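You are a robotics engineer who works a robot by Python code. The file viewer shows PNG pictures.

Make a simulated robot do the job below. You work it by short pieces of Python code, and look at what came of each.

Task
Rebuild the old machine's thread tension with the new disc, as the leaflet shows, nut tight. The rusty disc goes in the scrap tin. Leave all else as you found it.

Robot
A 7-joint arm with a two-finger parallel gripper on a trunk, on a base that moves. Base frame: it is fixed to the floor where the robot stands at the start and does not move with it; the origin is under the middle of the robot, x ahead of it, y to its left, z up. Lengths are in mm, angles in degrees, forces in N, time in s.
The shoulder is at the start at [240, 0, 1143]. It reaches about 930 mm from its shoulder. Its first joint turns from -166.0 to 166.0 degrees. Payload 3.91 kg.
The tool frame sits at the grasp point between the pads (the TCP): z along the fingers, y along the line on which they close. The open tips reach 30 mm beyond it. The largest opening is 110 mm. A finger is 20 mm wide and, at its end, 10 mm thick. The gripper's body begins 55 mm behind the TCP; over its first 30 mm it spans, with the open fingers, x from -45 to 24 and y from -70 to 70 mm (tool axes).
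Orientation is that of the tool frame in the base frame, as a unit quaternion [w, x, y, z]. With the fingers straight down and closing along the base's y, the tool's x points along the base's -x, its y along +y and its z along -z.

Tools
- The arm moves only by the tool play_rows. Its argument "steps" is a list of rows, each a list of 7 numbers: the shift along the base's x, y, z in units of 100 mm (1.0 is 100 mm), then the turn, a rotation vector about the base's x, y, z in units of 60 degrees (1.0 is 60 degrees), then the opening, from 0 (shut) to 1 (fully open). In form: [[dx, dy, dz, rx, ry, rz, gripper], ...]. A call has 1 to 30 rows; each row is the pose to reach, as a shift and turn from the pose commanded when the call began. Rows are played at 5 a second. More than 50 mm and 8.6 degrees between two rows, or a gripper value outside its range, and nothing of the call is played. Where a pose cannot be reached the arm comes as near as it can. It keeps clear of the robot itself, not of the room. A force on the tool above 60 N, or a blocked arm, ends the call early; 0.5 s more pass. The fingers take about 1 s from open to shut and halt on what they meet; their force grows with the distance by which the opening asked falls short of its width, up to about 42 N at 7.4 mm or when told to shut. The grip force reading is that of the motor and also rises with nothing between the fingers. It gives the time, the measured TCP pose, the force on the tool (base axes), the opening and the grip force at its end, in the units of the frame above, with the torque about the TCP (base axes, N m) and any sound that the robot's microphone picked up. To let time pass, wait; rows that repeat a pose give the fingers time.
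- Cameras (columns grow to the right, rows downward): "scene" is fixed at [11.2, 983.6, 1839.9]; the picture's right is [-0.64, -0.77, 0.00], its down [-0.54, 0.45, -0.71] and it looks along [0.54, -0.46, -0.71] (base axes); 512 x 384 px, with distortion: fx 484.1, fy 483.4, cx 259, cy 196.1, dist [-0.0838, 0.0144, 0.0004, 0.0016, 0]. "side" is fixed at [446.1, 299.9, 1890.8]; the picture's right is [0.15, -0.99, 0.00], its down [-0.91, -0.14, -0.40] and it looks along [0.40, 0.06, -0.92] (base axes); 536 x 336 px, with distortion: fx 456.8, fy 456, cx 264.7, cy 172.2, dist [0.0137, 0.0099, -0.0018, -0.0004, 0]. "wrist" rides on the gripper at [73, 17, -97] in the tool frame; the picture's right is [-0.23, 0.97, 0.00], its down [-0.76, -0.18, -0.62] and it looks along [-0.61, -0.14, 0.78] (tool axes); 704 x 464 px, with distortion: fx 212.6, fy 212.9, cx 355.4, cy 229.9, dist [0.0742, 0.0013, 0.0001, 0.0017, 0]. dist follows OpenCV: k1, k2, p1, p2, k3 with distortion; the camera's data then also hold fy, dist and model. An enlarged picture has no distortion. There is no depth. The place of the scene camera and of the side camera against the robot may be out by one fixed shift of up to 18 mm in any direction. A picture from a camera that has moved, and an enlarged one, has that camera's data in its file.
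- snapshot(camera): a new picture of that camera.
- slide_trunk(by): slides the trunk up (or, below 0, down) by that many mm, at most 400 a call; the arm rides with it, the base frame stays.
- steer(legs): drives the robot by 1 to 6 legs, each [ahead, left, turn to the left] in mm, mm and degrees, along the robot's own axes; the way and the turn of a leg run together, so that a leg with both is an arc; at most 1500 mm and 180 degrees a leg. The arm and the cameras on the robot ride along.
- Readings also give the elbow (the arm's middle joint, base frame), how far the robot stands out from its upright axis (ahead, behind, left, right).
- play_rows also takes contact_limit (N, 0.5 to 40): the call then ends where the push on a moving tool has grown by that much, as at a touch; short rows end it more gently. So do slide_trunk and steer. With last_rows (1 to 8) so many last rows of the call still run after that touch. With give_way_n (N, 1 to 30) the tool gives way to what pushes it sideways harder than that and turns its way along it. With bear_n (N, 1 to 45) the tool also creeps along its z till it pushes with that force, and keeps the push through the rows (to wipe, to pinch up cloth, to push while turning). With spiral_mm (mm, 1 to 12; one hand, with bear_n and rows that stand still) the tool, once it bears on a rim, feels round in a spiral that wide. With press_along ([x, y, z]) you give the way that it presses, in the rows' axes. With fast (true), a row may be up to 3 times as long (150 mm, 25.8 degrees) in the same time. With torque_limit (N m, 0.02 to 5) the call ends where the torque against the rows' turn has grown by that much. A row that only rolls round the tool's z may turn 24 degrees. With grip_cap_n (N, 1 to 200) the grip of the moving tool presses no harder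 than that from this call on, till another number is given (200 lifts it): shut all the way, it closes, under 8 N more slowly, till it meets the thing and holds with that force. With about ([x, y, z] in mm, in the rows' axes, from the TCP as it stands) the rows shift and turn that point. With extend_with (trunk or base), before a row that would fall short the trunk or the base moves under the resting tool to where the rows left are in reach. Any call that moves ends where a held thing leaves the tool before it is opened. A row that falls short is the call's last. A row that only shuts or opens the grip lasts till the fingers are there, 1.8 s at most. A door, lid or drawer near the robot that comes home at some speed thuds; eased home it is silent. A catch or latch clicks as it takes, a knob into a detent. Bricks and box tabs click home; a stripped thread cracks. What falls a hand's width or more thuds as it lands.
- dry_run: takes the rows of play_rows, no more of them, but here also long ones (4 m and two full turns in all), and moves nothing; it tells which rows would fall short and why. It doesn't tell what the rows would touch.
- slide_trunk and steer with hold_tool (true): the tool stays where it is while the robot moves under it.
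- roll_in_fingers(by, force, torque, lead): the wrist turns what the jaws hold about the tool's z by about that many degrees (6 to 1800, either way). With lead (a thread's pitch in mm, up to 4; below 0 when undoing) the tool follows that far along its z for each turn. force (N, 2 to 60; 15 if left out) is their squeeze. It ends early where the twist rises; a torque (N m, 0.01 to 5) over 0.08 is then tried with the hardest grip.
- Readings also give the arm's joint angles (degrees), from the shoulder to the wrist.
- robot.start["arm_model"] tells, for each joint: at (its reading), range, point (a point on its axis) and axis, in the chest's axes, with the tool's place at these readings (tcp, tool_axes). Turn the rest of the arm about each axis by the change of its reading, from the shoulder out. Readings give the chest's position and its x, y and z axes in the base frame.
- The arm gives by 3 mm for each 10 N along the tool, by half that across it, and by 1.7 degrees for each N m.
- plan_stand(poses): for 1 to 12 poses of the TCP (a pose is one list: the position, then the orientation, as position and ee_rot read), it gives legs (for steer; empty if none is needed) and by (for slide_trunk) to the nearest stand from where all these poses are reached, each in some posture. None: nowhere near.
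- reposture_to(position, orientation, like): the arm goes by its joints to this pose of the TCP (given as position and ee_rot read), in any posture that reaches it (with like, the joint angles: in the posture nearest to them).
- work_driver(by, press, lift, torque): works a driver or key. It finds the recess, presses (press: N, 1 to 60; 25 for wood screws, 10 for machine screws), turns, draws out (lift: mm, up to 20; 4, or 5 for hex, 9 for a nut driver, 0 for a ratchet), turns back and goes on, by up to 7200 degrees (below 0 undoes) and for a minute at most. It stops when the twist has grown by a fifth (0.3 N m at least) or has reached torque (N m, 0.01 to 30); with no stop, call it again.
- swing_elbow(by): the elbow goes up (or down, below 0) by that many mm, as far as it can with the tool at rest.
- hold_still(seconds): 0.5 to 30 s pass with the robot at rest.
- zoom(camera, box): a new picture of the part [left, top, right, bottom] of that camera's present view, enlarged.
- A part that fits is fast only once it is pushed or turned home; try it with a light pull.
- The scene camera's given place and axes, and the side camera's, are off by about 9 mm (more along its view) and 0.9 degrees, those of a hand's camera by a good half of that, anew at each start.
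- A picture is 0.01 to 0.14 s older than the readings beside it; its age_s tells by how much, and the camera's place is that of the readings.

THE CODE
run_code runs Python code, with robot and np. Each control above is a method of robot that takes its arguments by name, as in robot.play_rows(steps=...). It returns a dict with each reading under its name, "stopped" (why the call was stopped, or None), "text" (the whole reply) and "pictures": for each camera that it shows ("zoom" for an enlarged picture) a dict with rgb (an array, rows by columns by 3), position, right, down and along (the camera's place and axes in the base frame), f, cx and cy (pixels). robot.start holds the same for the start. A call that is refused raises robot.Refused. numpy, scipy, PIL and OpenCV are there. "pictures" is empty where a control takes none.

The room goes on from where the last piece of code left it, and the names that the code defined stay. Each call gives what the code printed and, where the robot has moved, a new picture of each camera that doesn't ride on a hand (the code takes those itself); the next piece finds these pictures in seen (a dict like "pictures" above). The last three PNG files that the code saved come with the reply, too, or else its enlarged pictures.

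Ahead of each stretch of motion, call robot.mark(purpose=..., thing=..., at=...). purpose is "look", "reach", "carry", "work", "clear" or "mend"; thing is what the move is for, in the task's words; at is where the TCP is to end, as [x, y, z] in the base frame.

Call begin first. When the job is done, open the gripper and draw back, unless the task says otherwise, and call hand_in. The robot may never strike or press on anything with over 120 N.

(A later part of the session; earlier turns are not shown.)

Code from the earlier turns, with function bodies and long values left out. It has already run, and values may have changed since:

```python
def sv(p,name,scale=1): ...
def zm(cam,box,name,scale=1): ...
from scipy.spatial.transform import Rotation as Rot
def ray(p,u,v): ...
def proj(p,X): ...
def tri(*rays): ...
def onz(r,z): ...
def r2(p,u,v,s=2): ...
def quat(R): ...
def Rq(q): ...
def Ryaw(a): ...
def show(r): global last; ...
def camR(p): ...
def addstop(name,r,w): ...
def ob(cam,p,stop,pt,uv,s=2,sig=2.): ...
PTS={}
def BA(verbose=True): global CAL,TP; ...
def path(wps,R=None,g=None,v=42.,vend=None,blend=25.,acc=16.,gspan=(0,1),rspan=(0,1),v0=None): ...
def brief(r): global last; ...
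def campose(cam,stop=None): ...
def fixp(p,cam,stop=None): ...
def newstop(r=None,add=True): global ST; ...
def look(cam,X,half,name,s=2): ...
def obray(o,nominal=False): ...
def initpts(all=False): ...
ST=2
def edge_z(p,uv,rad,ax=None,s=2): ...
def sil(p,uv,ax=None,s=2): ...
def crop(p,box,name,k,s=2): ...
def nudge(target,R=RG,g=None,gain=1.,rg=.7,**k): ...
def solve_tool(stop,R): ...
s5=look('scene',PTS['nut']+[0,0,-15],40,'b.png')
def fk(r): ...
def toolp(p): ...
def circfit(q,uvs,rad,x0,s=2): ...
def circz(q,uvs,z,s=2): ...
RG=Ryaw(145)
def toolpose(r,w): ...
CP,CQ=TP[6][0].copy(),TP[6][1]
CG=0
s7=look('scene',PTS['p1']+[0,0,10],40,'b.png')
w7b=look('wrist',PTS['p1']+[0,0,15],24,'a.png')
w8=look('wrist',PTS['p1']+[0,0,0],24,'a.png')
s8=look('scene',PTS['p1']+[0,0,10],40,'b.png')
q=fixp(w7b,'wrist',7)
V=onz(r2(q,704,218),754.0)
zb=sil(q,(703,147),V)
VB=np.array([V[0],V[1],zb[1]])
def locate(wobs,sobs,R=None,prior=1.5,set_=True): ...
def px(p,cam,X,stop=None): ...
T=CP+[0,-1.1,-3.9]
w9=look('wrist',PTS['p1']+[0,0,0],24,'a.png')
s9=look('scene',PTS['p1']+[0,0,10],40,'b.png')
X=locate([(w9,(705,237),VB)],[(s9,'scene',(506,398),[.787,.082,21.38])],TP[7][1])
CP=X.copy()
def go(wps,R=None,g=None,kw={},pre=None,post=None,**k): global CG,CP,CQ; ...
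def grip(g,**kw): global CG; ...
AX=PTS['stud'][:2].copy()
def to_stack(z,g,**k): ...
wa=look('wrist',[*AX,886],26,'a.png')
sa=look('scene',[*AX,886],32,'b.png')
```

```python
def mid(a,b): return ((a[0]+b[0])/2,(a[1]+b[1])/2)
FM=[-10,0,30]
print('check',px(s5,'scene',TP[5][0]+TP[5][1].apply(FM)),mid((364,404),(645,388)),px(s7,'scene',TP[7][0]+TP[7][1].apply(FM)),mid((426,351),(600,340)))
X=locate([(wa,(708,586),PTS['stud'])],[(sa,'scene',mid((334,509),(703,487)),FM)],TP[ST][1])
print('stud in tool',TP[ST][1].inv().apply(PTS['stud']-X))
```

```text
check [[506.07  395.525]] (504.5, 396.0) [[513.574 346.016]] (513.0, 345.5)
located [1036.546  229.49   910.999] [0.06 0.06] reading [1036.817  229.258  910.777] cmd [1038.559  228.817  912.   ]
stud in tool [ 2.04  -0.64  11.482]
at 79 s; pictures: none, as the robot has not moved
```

```python
robot.mark(purpose='reach',thing='tension dial',at=[*AX,911.5])
r=nudge([*AX,911.5],g=33,gain=.85,rg=0,post=0,kw=dict(grip_cap_n=12))
w=newstop(add=False)
wa=look('wrist',[*AX,886],26,'a.png')
sa=look('scene',[*AX,886],32,'b.png')
```

```text
clock: 80.1 | position: [1038.2, 229.2, 912.2] | ee_rot: [0.001, 0.953, -0.302, 0.0] | contact_force: [-0.4, -0.3, -0.2] | wrist_torque: [0.0, 0.0, -0.03] | grip_width: 26.2 | grip_force: 10.2 | joint angles: [39.2, 82.1, -86.3, 93.4, 82.4, -94.3, -91.3] | joints allow a turn about the tool's z of: [270.0, -80.0] | chest position: [399.1, 159.7, 1142.6]
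cmd [1040.271  228.245  912.426] rows 2
stop 11 read [1038.2, 229.2, 912.2] cam-derived [1038.802  229.277  912.357] rot err [-0.126  0.091 -0.107]
at 80 s; pictures: scene, side, a.png, b.png
```

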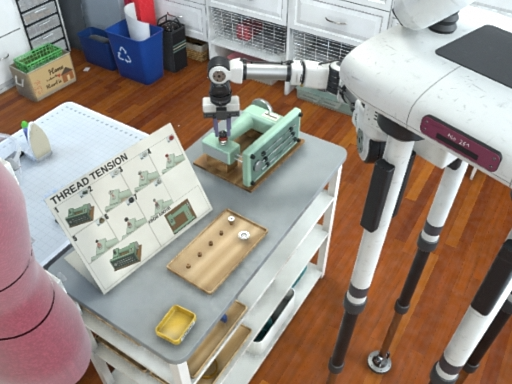

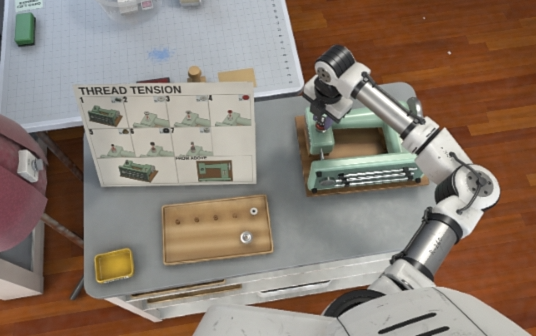

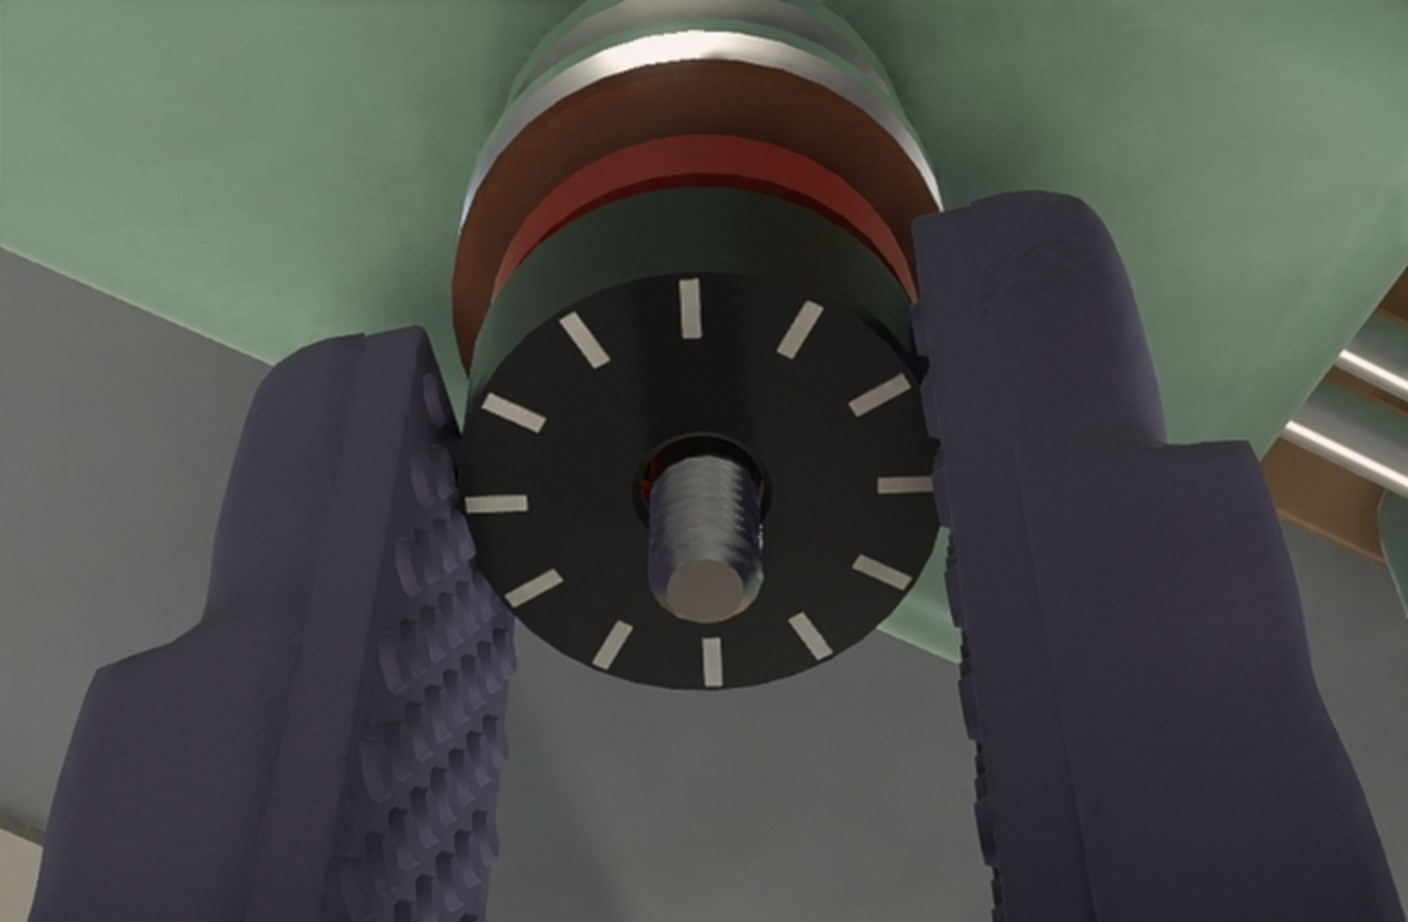

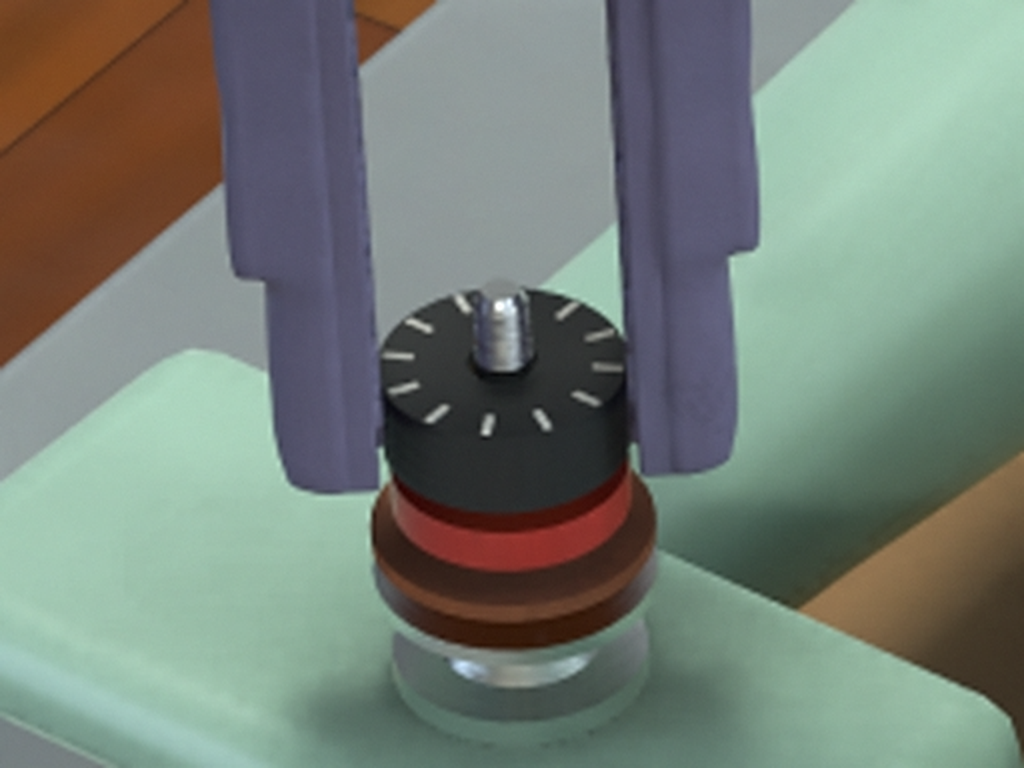

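```python
X=locate([(wa,(705,591),PTS['stud'])],[(sa,'scene',mid((378,492),(642,476)),FM)],TP[ST][1])
def intool(X): return TP[ST][1].inv().apply(np.array(X)-TP[ST][0])
def inworld(x): return TP[ST][0]+TP[ST][1].apply(x)
def tri2(wp,wuv,sp,suv): return tri(r2(fixp(wp,'wrist',ST),*wuv),r2(fixp(sp,'scene'),*suv))
D=tri2(wa,(702,494),sa,(503,362));print(D,intool(D[0]));DT=intool(D[0])
OFFS=CP-X;print('offset at stack',OFFS)
def to_peg(P,z,**k): return go([[*CP[:2],975],[P[0]+40,P[1]-26,955],[*P[:2],860],[*P[:2],z]],RG,0,blend=35,v0=4,vend=6,acc=11,**k)
robot.mark(purpose='carry',thing='tension dial',at=[*PTS['c2'][:2],780])
r=to_peg(PTS['c2'],801)
w=newstop(add=False)
wa=look('wrist',PTS['c2']+[5,-10,10],45,'a.png')
sa=look('scene',PTS['c2']+[0,0,15],40,'b.png')
sb=look('scene',[*AX,880],26,'c.png')
```

```text
located [1038.274  229.234  911.738] [0.03 0.03] reading [1038.52   229.016  912.057] cmd [1040.271  228.245  912.426]
(array([1038.645,  228.794,  890.122]), [0.0597513297947565, 0.05975132979497406]) [ 0.558  0.088 21.617]
offset at stack [ 1.997 -0.99   0.688]
clock: 83.7 | position: [803.1, 422.5, 802.3] | ee_rot: [0.001, 0.953, -0.302, 0.0] | contact_force: [0.0, 0.7, 1.0] | wrist_torque: [0.03, -0.01, -0.02] | grip_width: 26.2 | grip_force: 9.9 | joint angles: [22.0, 72.5, -102.4, 119.0, 68.9, -88.2, -45.8] | joints allow a turn about the tool's z of: [230.0, -130.0] | chest position: [399.3, 159.6, 1145.2]
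cmd [803.815 422.42  801.   ] rows 16
stop 12 read [803.1, 422.5, 802.3] cam-derived [803.537 423.142 801.719] rot err [-0.142  0.066 -0.099]
at 84 s; pictures: scene, side, a.png, b.png, c.png
```

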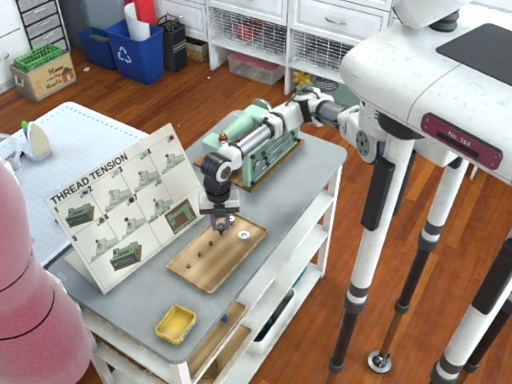

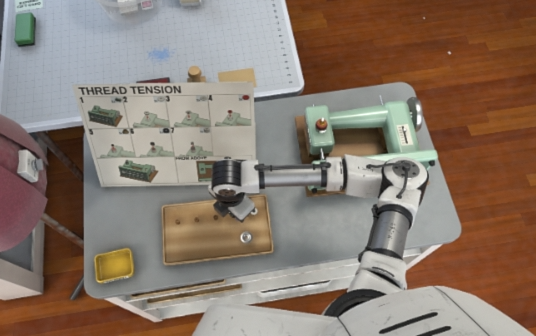

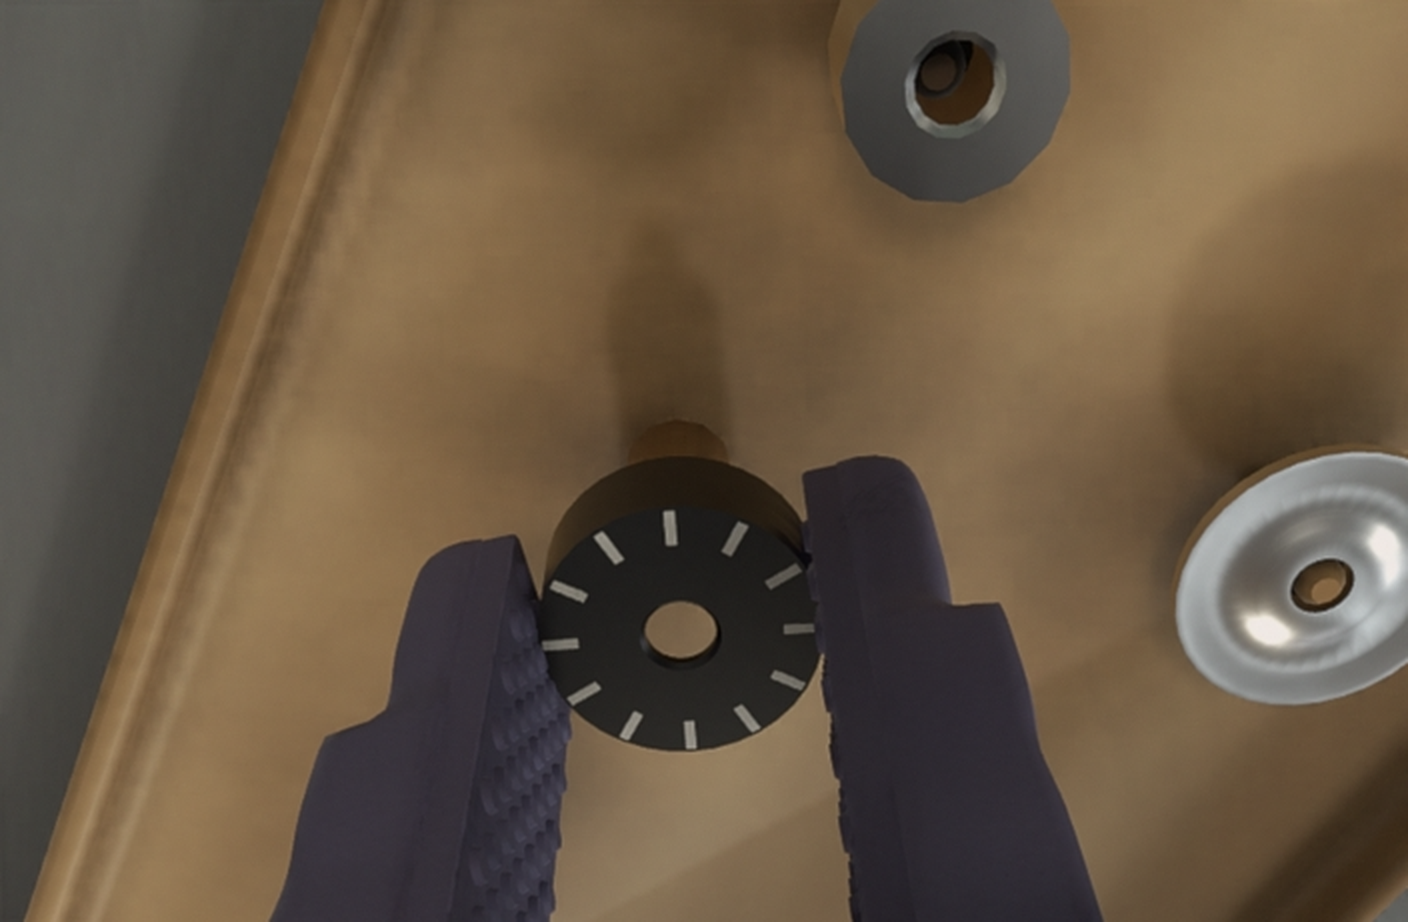

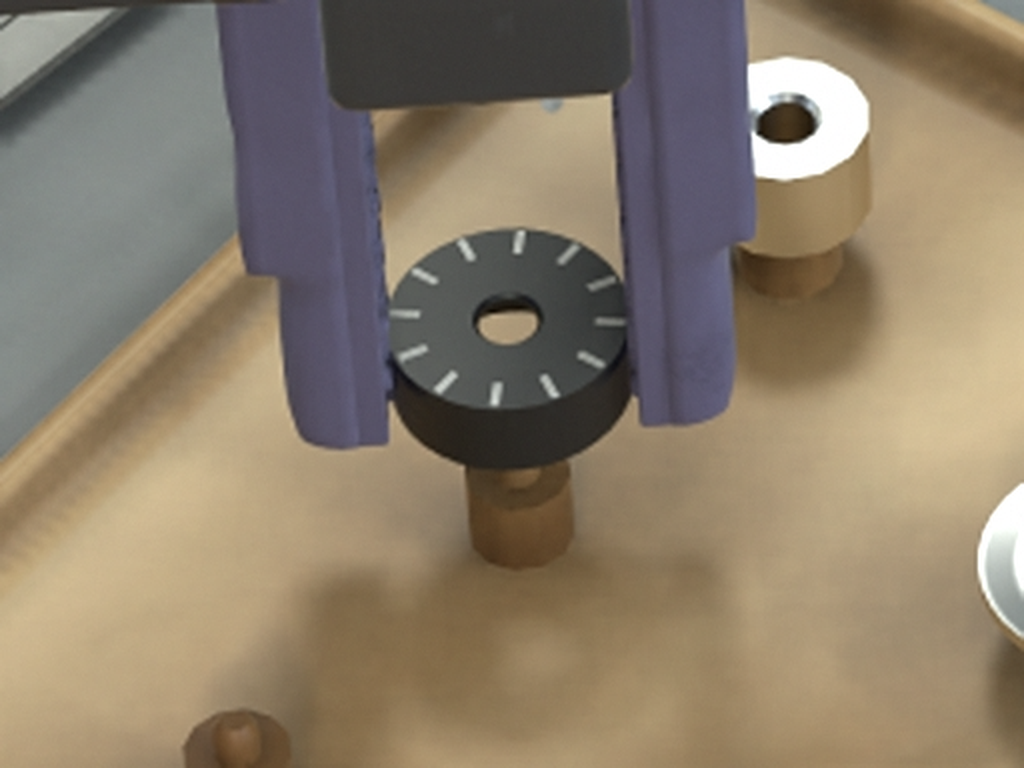

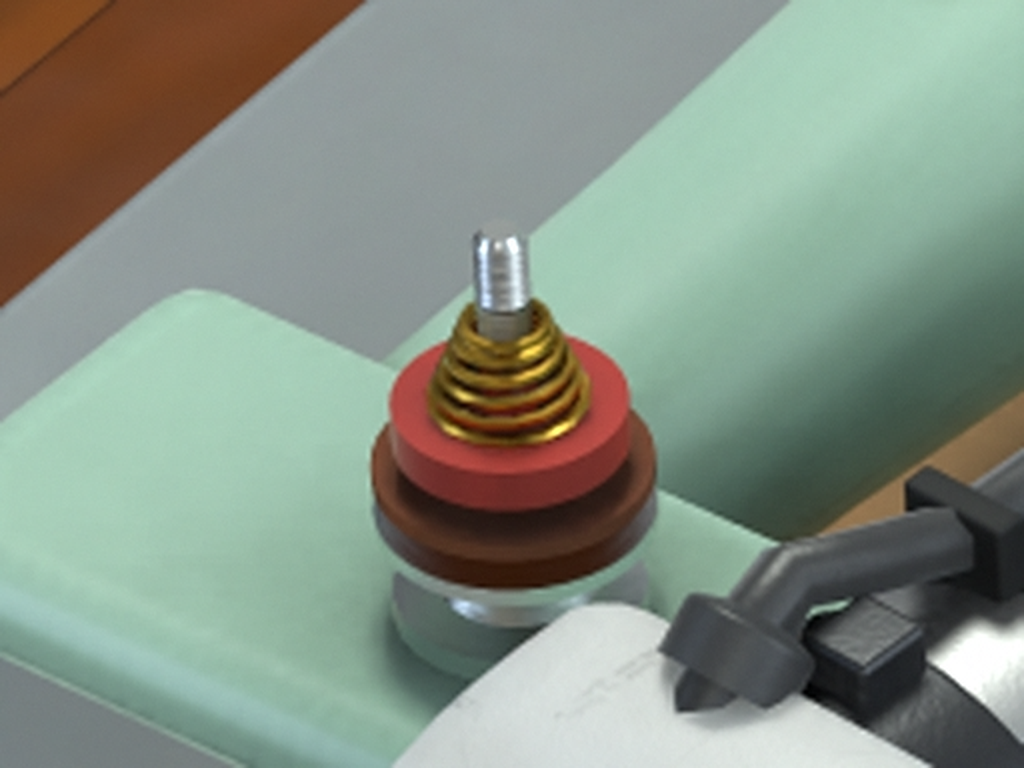

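```python
VO=VB-PTS['c1']
X=locate([(wa,(677,420),PTS['c2']+VO),(wa,(1324,590),PTS['p0']),(wa,(937,72),PTS['p1'])],[(sa,'scene',mid((388,443),(640,427)),FM),(sa,'scene',(508,318),DT)],TP[ST][1])
D=tri2(wa,(681,635),sa,(508,318));print(D,intool(D[0]),PTS['c2']-D[0])
print(px(sa,'scene',PTS['p3']),px(sa,'scene',PTS['c2']))
print('nut',tri2(wa,(955,84),sa,(786,118)))
q=fixp(sb,'scene');print(sil(q,(427,395)),sil(q,(592,395)),sil(q,(457,325)),sil(q,(552,318)),edge_z(q,(510,474),13.1),edge_z(q,(505,345),4.3))
```

```text
located [803.604 422.374 800.998] [0.09 0.44 0.52 0.48 0.54] reading [803.226 422.692 801.328] cmd [803.815 422.42  801.   ]
(array([803.842, 422.281, 779.123]), [0.1637915714461364, 0.16379157144628695]) [ 0.238 -0.12  21.875] [ -0.028   0.139 -25.15 ]
[[236.375 719.406]] [[519.735 470.744]]
nut (array([816.988, 373.582, 767.208]), [0.057054808501249145, 0.05705480850127696])
(np.float64(8.74), np.float64(878.31)) (np.float64(9.04), np.float64(877.23)) (np.float64(5.05), np.float64(887.41)) (np.float64(5.19), np.float64(887.73)) 877.0107187791642 887.6240868577713
at 84 s; pictures: none, as the robot has not moved
```

```python
T=CP+[0,0,-22.6]
r=go([T],RG,0,v=5,acc=2,v0=5,kw=dict(contact_limit=4))
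w=newstop(add=False)
wa=look('wrist',PTS['c2']+[5,-10,10],48,'a.png')
sa=look('scene',PTS['c2']+[0,0,15],40,'b.png')
```

```text
clock: 85.3 | position: [803.3, 421.6, 778.8] | ee_rot: [0.001, 0.953, -0.302, 0.0] | contact_force: [-0.4, -0.5, -0.1] | wrist_torque: [-0.02, 0.01, -0.01] | grip_width: 26.2 | grip_force: 9.9 | joint angles: [21.9, 71.5, -105.0, 117.2, 66.8, -85.9, -46.4] | joints allow a turn about the tool's z of: [240.0, -130.0] | chest position: [399.2, 160.0, 1147.2]
cmd [803.815 422.42  778.4  ] rows 6
stop 13 read [803.3, 421.6, 778.8] cam-derived [804.131 424.798 778.355] rot err [-0.113  0.074 -0.107]
at 85 s; pictures: scene, side, a.png, b.png
```

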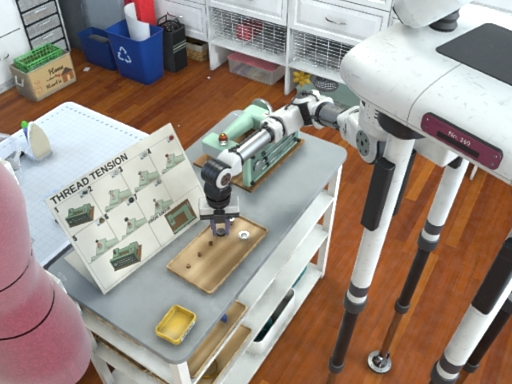

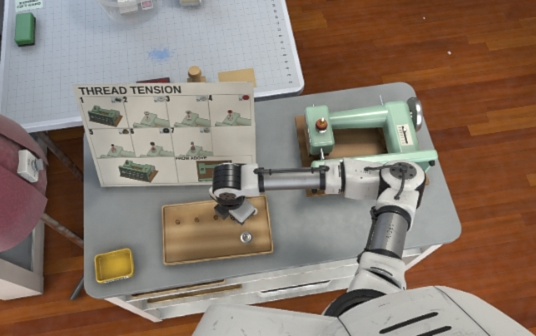

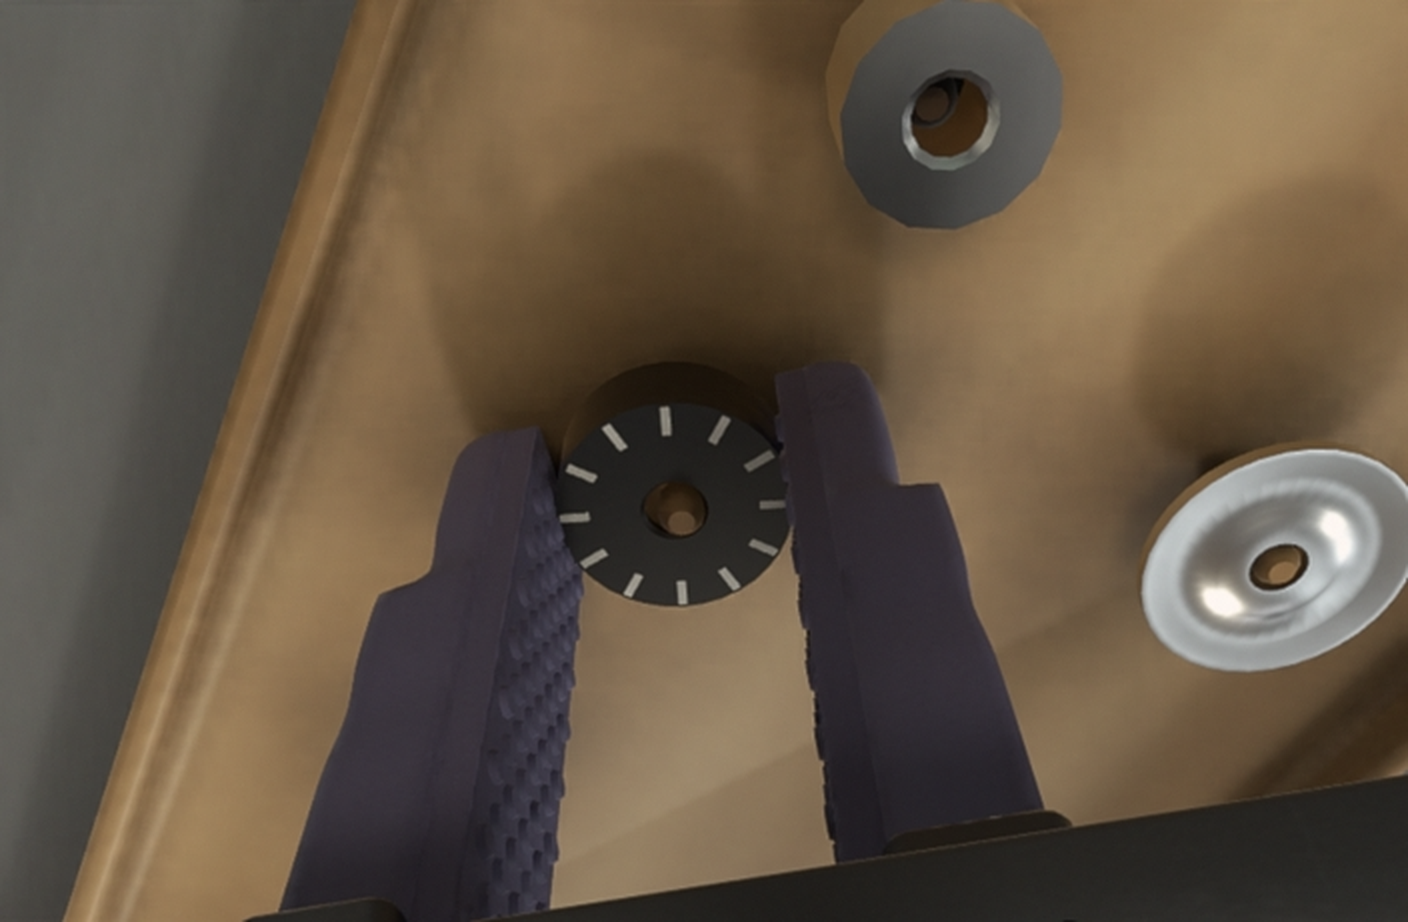

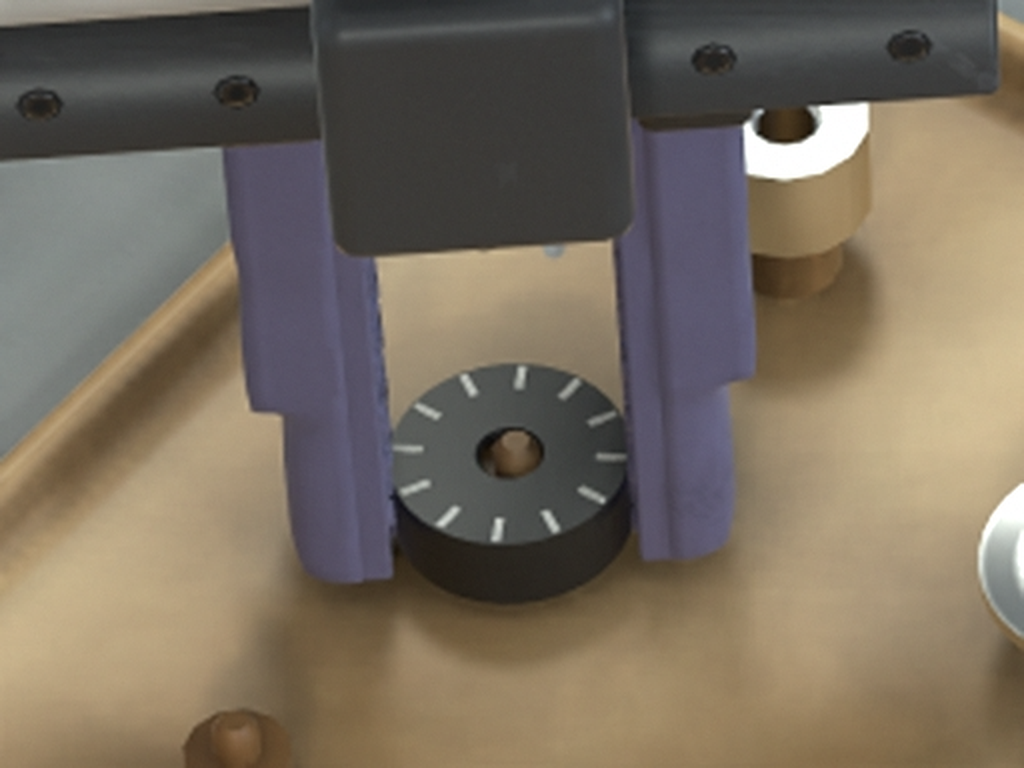

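```python
X=locate([(wa,(681,523),PTS['p2'])],[(sa,'scene',mid((392,578),(641,561)),FM)],TP[ST][1])
D=tri2(wa,(674,511),sa,(510,453));print(D)
robot.mark(purpose='clear',thing='tension dial',at=list(X))
grip(35)
robot.mark(purpose='reach',thing='tension spring',at=[*AX,908])
def to_stack(z,g,**k):
    a=AX+OFFS[:2]
    return go([[*CP[:2],850],[CP[0]+40,CP[1]-26,965],[*a,975],[*a,z+OFFS[2]]],RG,g,blend=45,v0=8,vend=6,**k)
r=to_stack(908.5,30,gspan=(.15,.8))
w=newstop(add=False)
wa=look('wrist',[*AX,882],24,'a.png')
sa=look('scene',[*AX,882],30,'b.png')
```

```text
located [804.443 423.115 778.573] [0.17 0.17] reading [804.015 423.106 778.735] cmd [803.815 422.42  778.4  ]
(array([804.568, 423.03 , 756.742]), [0.008621008471304592, 0.008621008471323731])
clock: 85.9 | position: [803.4, 421.6, 778.7] | ee_rot: [0.001, 0.953, -0.302, 0.0] | contact_force: [0.0, 0.1, 0.5] | mean force: [-0.37, -0.09, 0.01] | wrist_torque: [0.03, 0.01, -0.01] | grip_width: 35.2 | grip_force: 0.1 | joint angles: [21.9, 71.5, -105.0, 117.2, 66.8, -85.9, -46.4] | joints allow a turn about the tool's z of: [240.0, -130.0] | chest position: [399.2, 160.1, 1147.2]
clock: 89.4 | position: [1039.8, 227.4, 910.3] | ee_rot: [0.0, 0.954, -0.301, -0.002] | contact_force: [0.0, 0.2, 0.6] | wrist_torque: [-0.04, 0.0, 0.0] | grip_width: 28.9 | grip_force: 0.1 | joint angles: [39.1, 81.1, -86.2, 92.9, 81.5, -94.2, -91.8] | joints allow a turn about the tool's z of: [270.0, -80.0] | chest position: [399.2, 160.0, 1147.7]
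cmd [1040.556  227.827  909.188] rows 15
stop 14 read [1039.8, 227.4, 910.3] cam-derived [1039.591  228.232  909.972] rot err [ 0.102  0.196 -0.072]
at 89 s; pictures: scene, side, a.png, b.png
```

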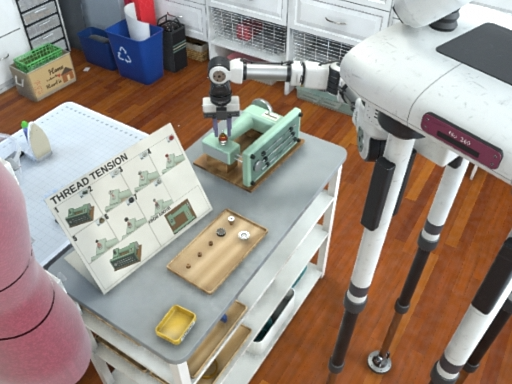

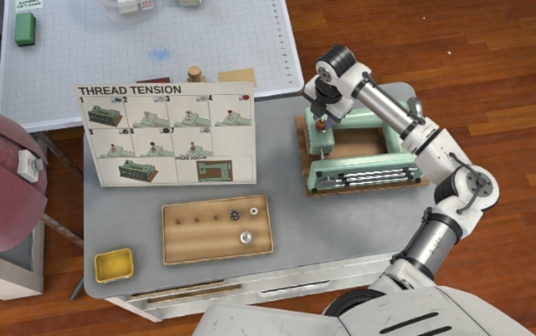

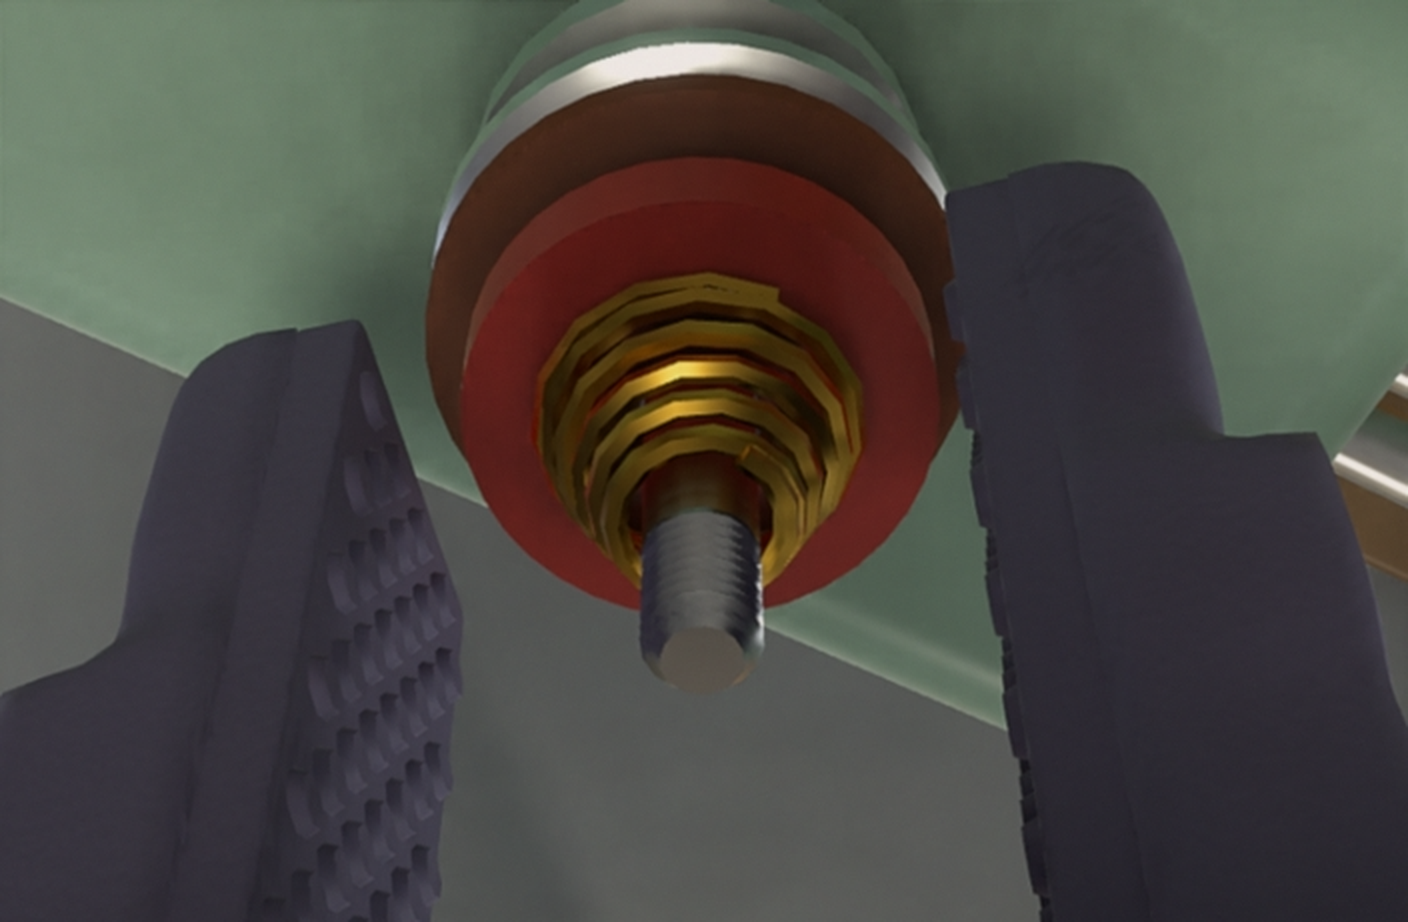

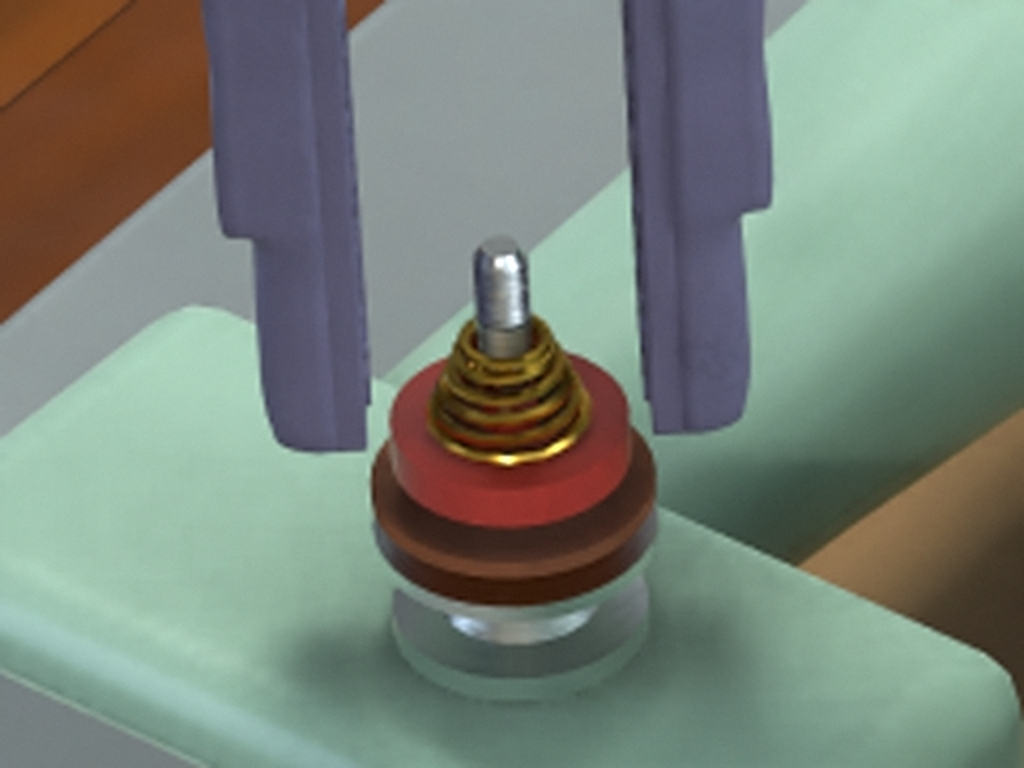

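```python
X=locate([(wa,(702,659),PTS['stud'])],[(sa,'scene',mid((366,450),(653,434)),FM)],TP[ST][1])
print('stud in tool',intool(PTS['stud']))
qw=fixp(wa,'wrist',ST);qs=fixp(sa,'scene')
red=[(700,200),(463,420),(500,525),(575,587),(850,568),(915,490),(938,400),(590,226),(820,230)]
for z in (876.5,877,877.5): print(z,circz(qw,red,z),circz(qs,[(390,420),(405,385),(430,365),(600,368),(629,415),(510,490)],z))
```

```text
located [1040.023  227.981  909.983] [0.02 0.02] reading [1039.969  228.112  910.22 ] cmd [1040.556  227.827  909.188]
stud in tool [-1.638  0.151 10.475]
876.5 (array([1038.31 ,  229.173,   12.888]), np.float64(0.07718015450127991)) (array([1039.062,  228.343,   12.945]), np.float64(0.039563185984265774))
877 (array([1038.508,  228.953,   12.84 ]), np.float64(0.0768933888170887)) (array([1038.52 ,  228.731,   12.938]), np.float64(0.0395422938233373))
877.5 (array([1038.707,  228.734,   12.792]), np.float64(0.07660662313292618)) (array([1037.977,  229.119,   12.931]), np.float64(0.03952140166234387))
at 89 s; pictures: none, as the robot has not moved
```

```python
d=np.array([*AX,907.4])-X
r=go([CP+[d[0]*.9,d[1]*.9,-.6],CP+[d[0]*.9,d[1]*.9,d[2]]],None,22.5,v=1.3,acc=3,blend=.5,gspan=(0,.3),kw=dict(contact_limit=3))
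w=newstop(add=False)
wa=look('wrist',[*AX,882],24,'a.png')
sa=look('scene',[*AX,882],30,'b.png')
```

```text
clock: 90.4 | position: [1038.4, 229.2, 908.6] | ee_rot: [0.0, 0.954, -0.301, -0.002] | contact_force: [-0.1, -1.1, 1.3] | wrist_torque: [-0.02, 0.0, -0.01] | grip_width: 23.2 | grip_force: 0.4 | joint angles: [39.3, 80.9, -86.4, 93.3, 81.3, -94.2, -91.5] | joints allow a turn about the tool's z of: [270.0, -80.0] | chest position: [399.7, 159.8, 1148.0]
cmd [1039.239  228.58   906.605] rows 3
stop 15 read [1038.4, 229.2, 908.6] cam-derived [1037.734  229.874  908.315] rot err [ 0.047  0.194 -0.112]
at 90 s; pictures: scene, side, a.png, b.png
```

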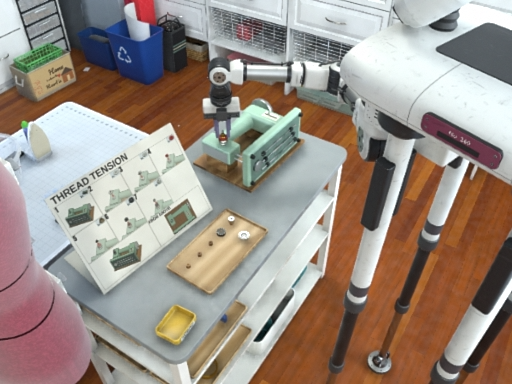

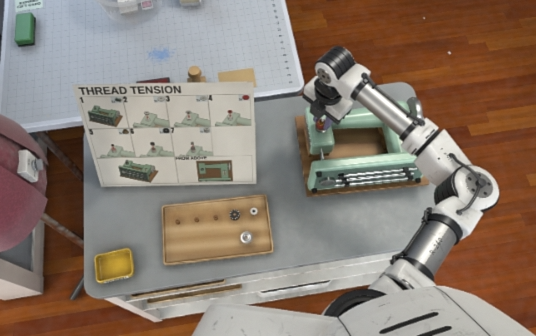

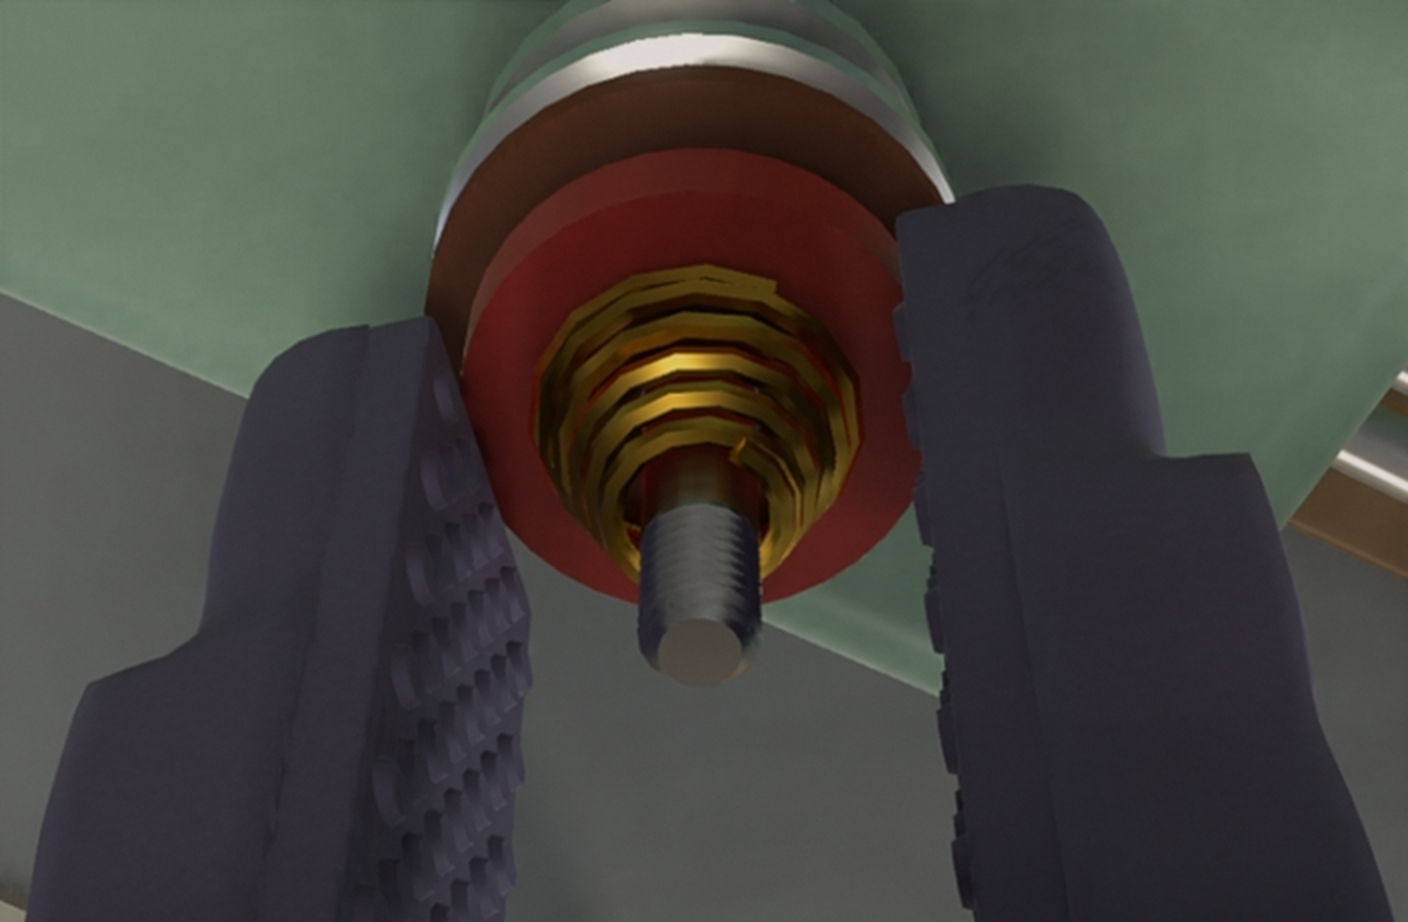

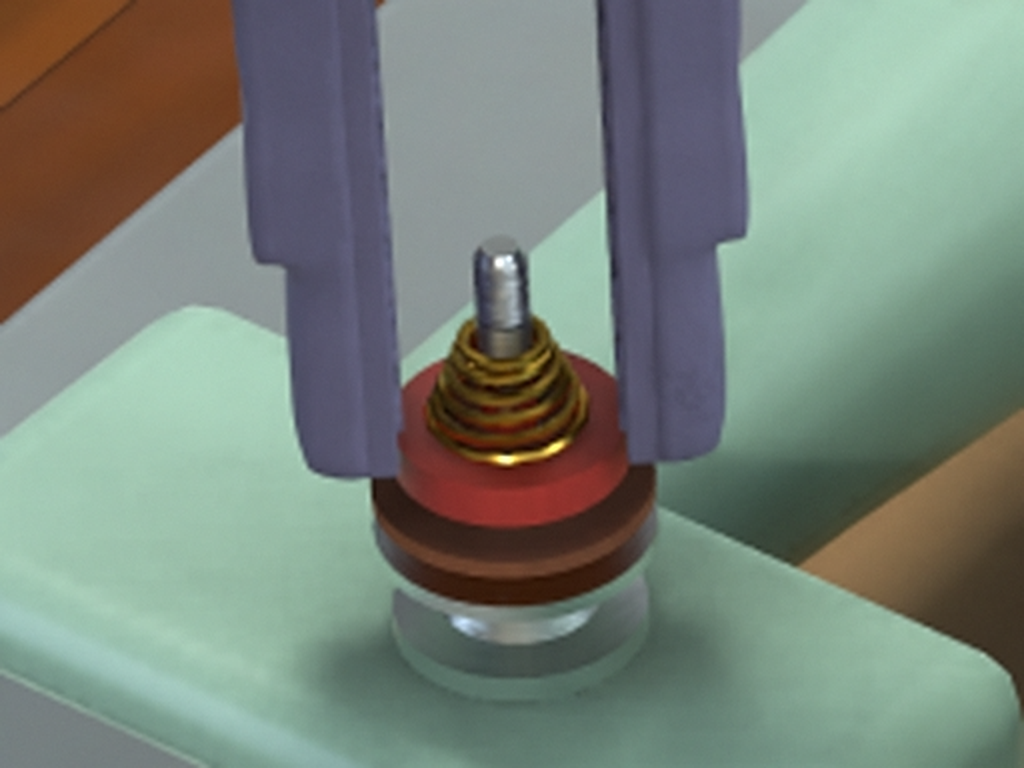

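```python
X=locate([(wa,(700,652),PTS['stud'])],[(sa,'scene',mid((397,476),(630,463)),FM)],TP[ST][1])
grip(0,grip_cap_n=8)
w=newstop(add=False)
wa=look('wrist',[*AX,882],24,'a.png')
sa=look('scene',[*AX,882],30,'b.png')
```

```text
located [1038.091  229.061  907.933] [0.02 0.02] reading [1038.376  229.088  908.463] cmd [1039.239  228.58   906.605]
clock: 91.4 | position: [1038.3, 229.1, 908.4] | ee_rot: [-0.001, 0.953, -0.302, -0.001] | contact_force: [0.2, 0.4, 2.2] | mean force: [0.09, 0.38, 2.36] | wrist_torque: [0.0, 0.0, -0.01] | grip_width: 17.7 | grip_force: 6.3 | joint angles: [39.3, 80.9, -86.4, 93.4, 81.2, -94.1, -91.5] | joints allow a turn about the tool's z of: [270.0, -80.0] | chest position: [399.7, 159.7, 1147.9]
stop 16 read [1038.3, 229.1, 908.4] cam-derived [1037.785  229.856  908.232] rot err [ 0.082  0.06  -0.138]
at 91 s; pictures: scene, side, a.png, b.png
```

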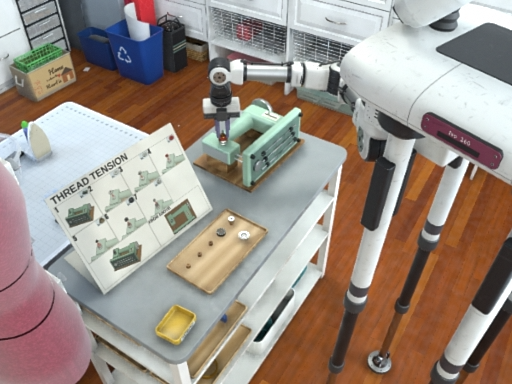

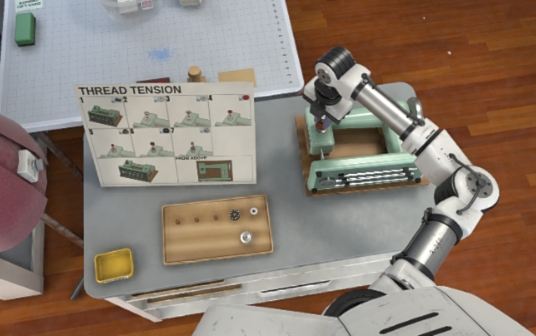

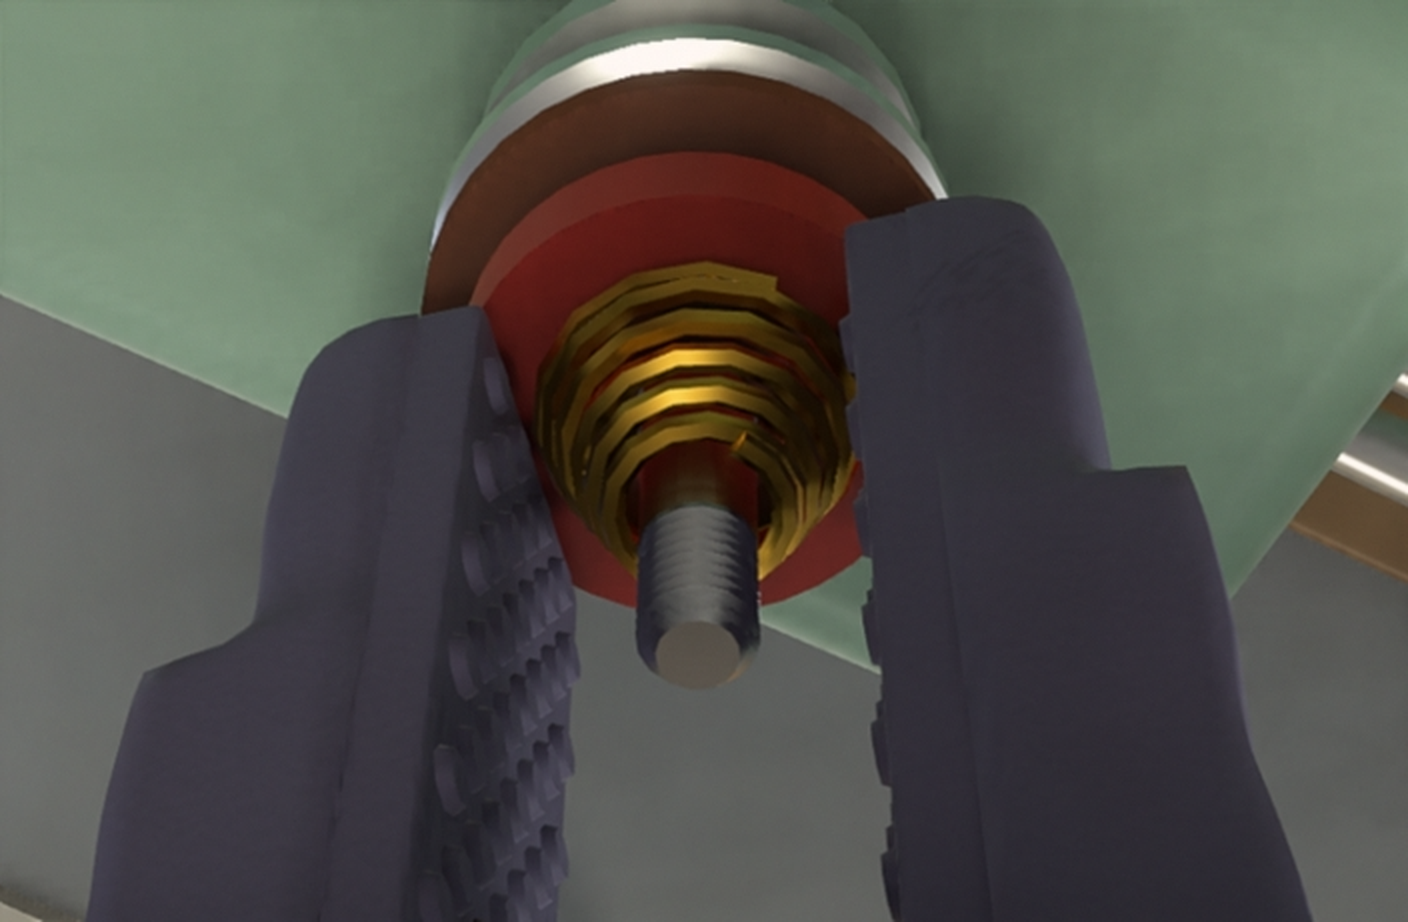

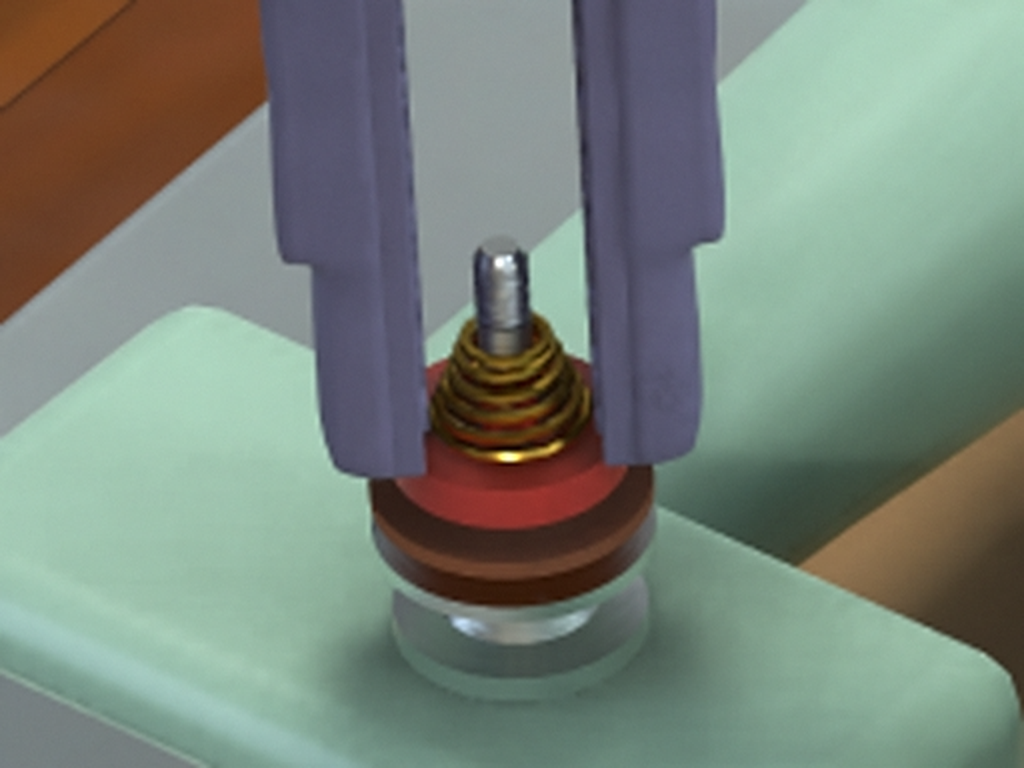

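```python
X=locate([(wa,(698,654),PTS['stud'])],[(sa,'scene',mid((425,474),(605,465)),FM)],TP[ST][1])
robot.mark(purpose='carry',thing='tension spring',at=[*PTS['c3'][:2],784])
r=go([CP+[0,0,16]],None,0,v=6,acc=3,v0=3,vend=5)
w=newstop(add=False)
wa=look('wrist',[*AX,895],24,'a.png')
sa=look('scene',[*AX,885],30,'b.png')
```

```text
located [1038.025  228.895  907.879] [0.07 0.07] reading [1038.4    229.166  908.39 ] cmd [1039.239  228.58   906.605]
Traceback (most recent call last):
  File "code41", line 2, in <module>
    robot.mark(purpose='carry',thing='tension spring',at=[*PTS['c3'][:2],784])
                                                           ~~~^^^^^^
KeyError: 'c3'
at 91 s; pictures: none, as the robot has not moved
```

```python
C={i:PTS['p%d'%i]-[0,0,5.03] for i in range(6)}
robot.mark(purpose='carry',thing='tension spring',at=[*C[3][:2],784])
r=go([CP+[0,0,16]],None,0,v=6,acc=3,v0=3,vend=5)
w=newstop(add=False)
wa=look('wrist',[*AX,895],24,'a.png')
sa=look('scene',[*AX,885],30,'b.png')
```

```text
clock: 92.6 | position: [1037.4, 228.9, 922.7] | ee_rot: [0.0, 0.954, -0.301, -0.001] | contact_force: [-0.3, -0.1, -0.6] | wrist_torque: [-0.01, -0.02, 0.03] | grip_width: 17.8 | grip_force: 6.7 | joint angles: [39.1, 81.8, -85.1, 93.5, 82.2, -95.4, -91.3] | joints allow a turn about the tool's z of: [270.0, -80.0] | chest position: [399.8, 159.8, 1147.9]
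cmd [1039.239  228.58   922.605] rows 4
stop 17 read [1037.4, 228.9, 922.7] cam-derived [1038.832  230.117  922.332] rot err [ 0.028  0.119 -0.083]
at 93 s; pictures: scene, side, a.png, b.png
```

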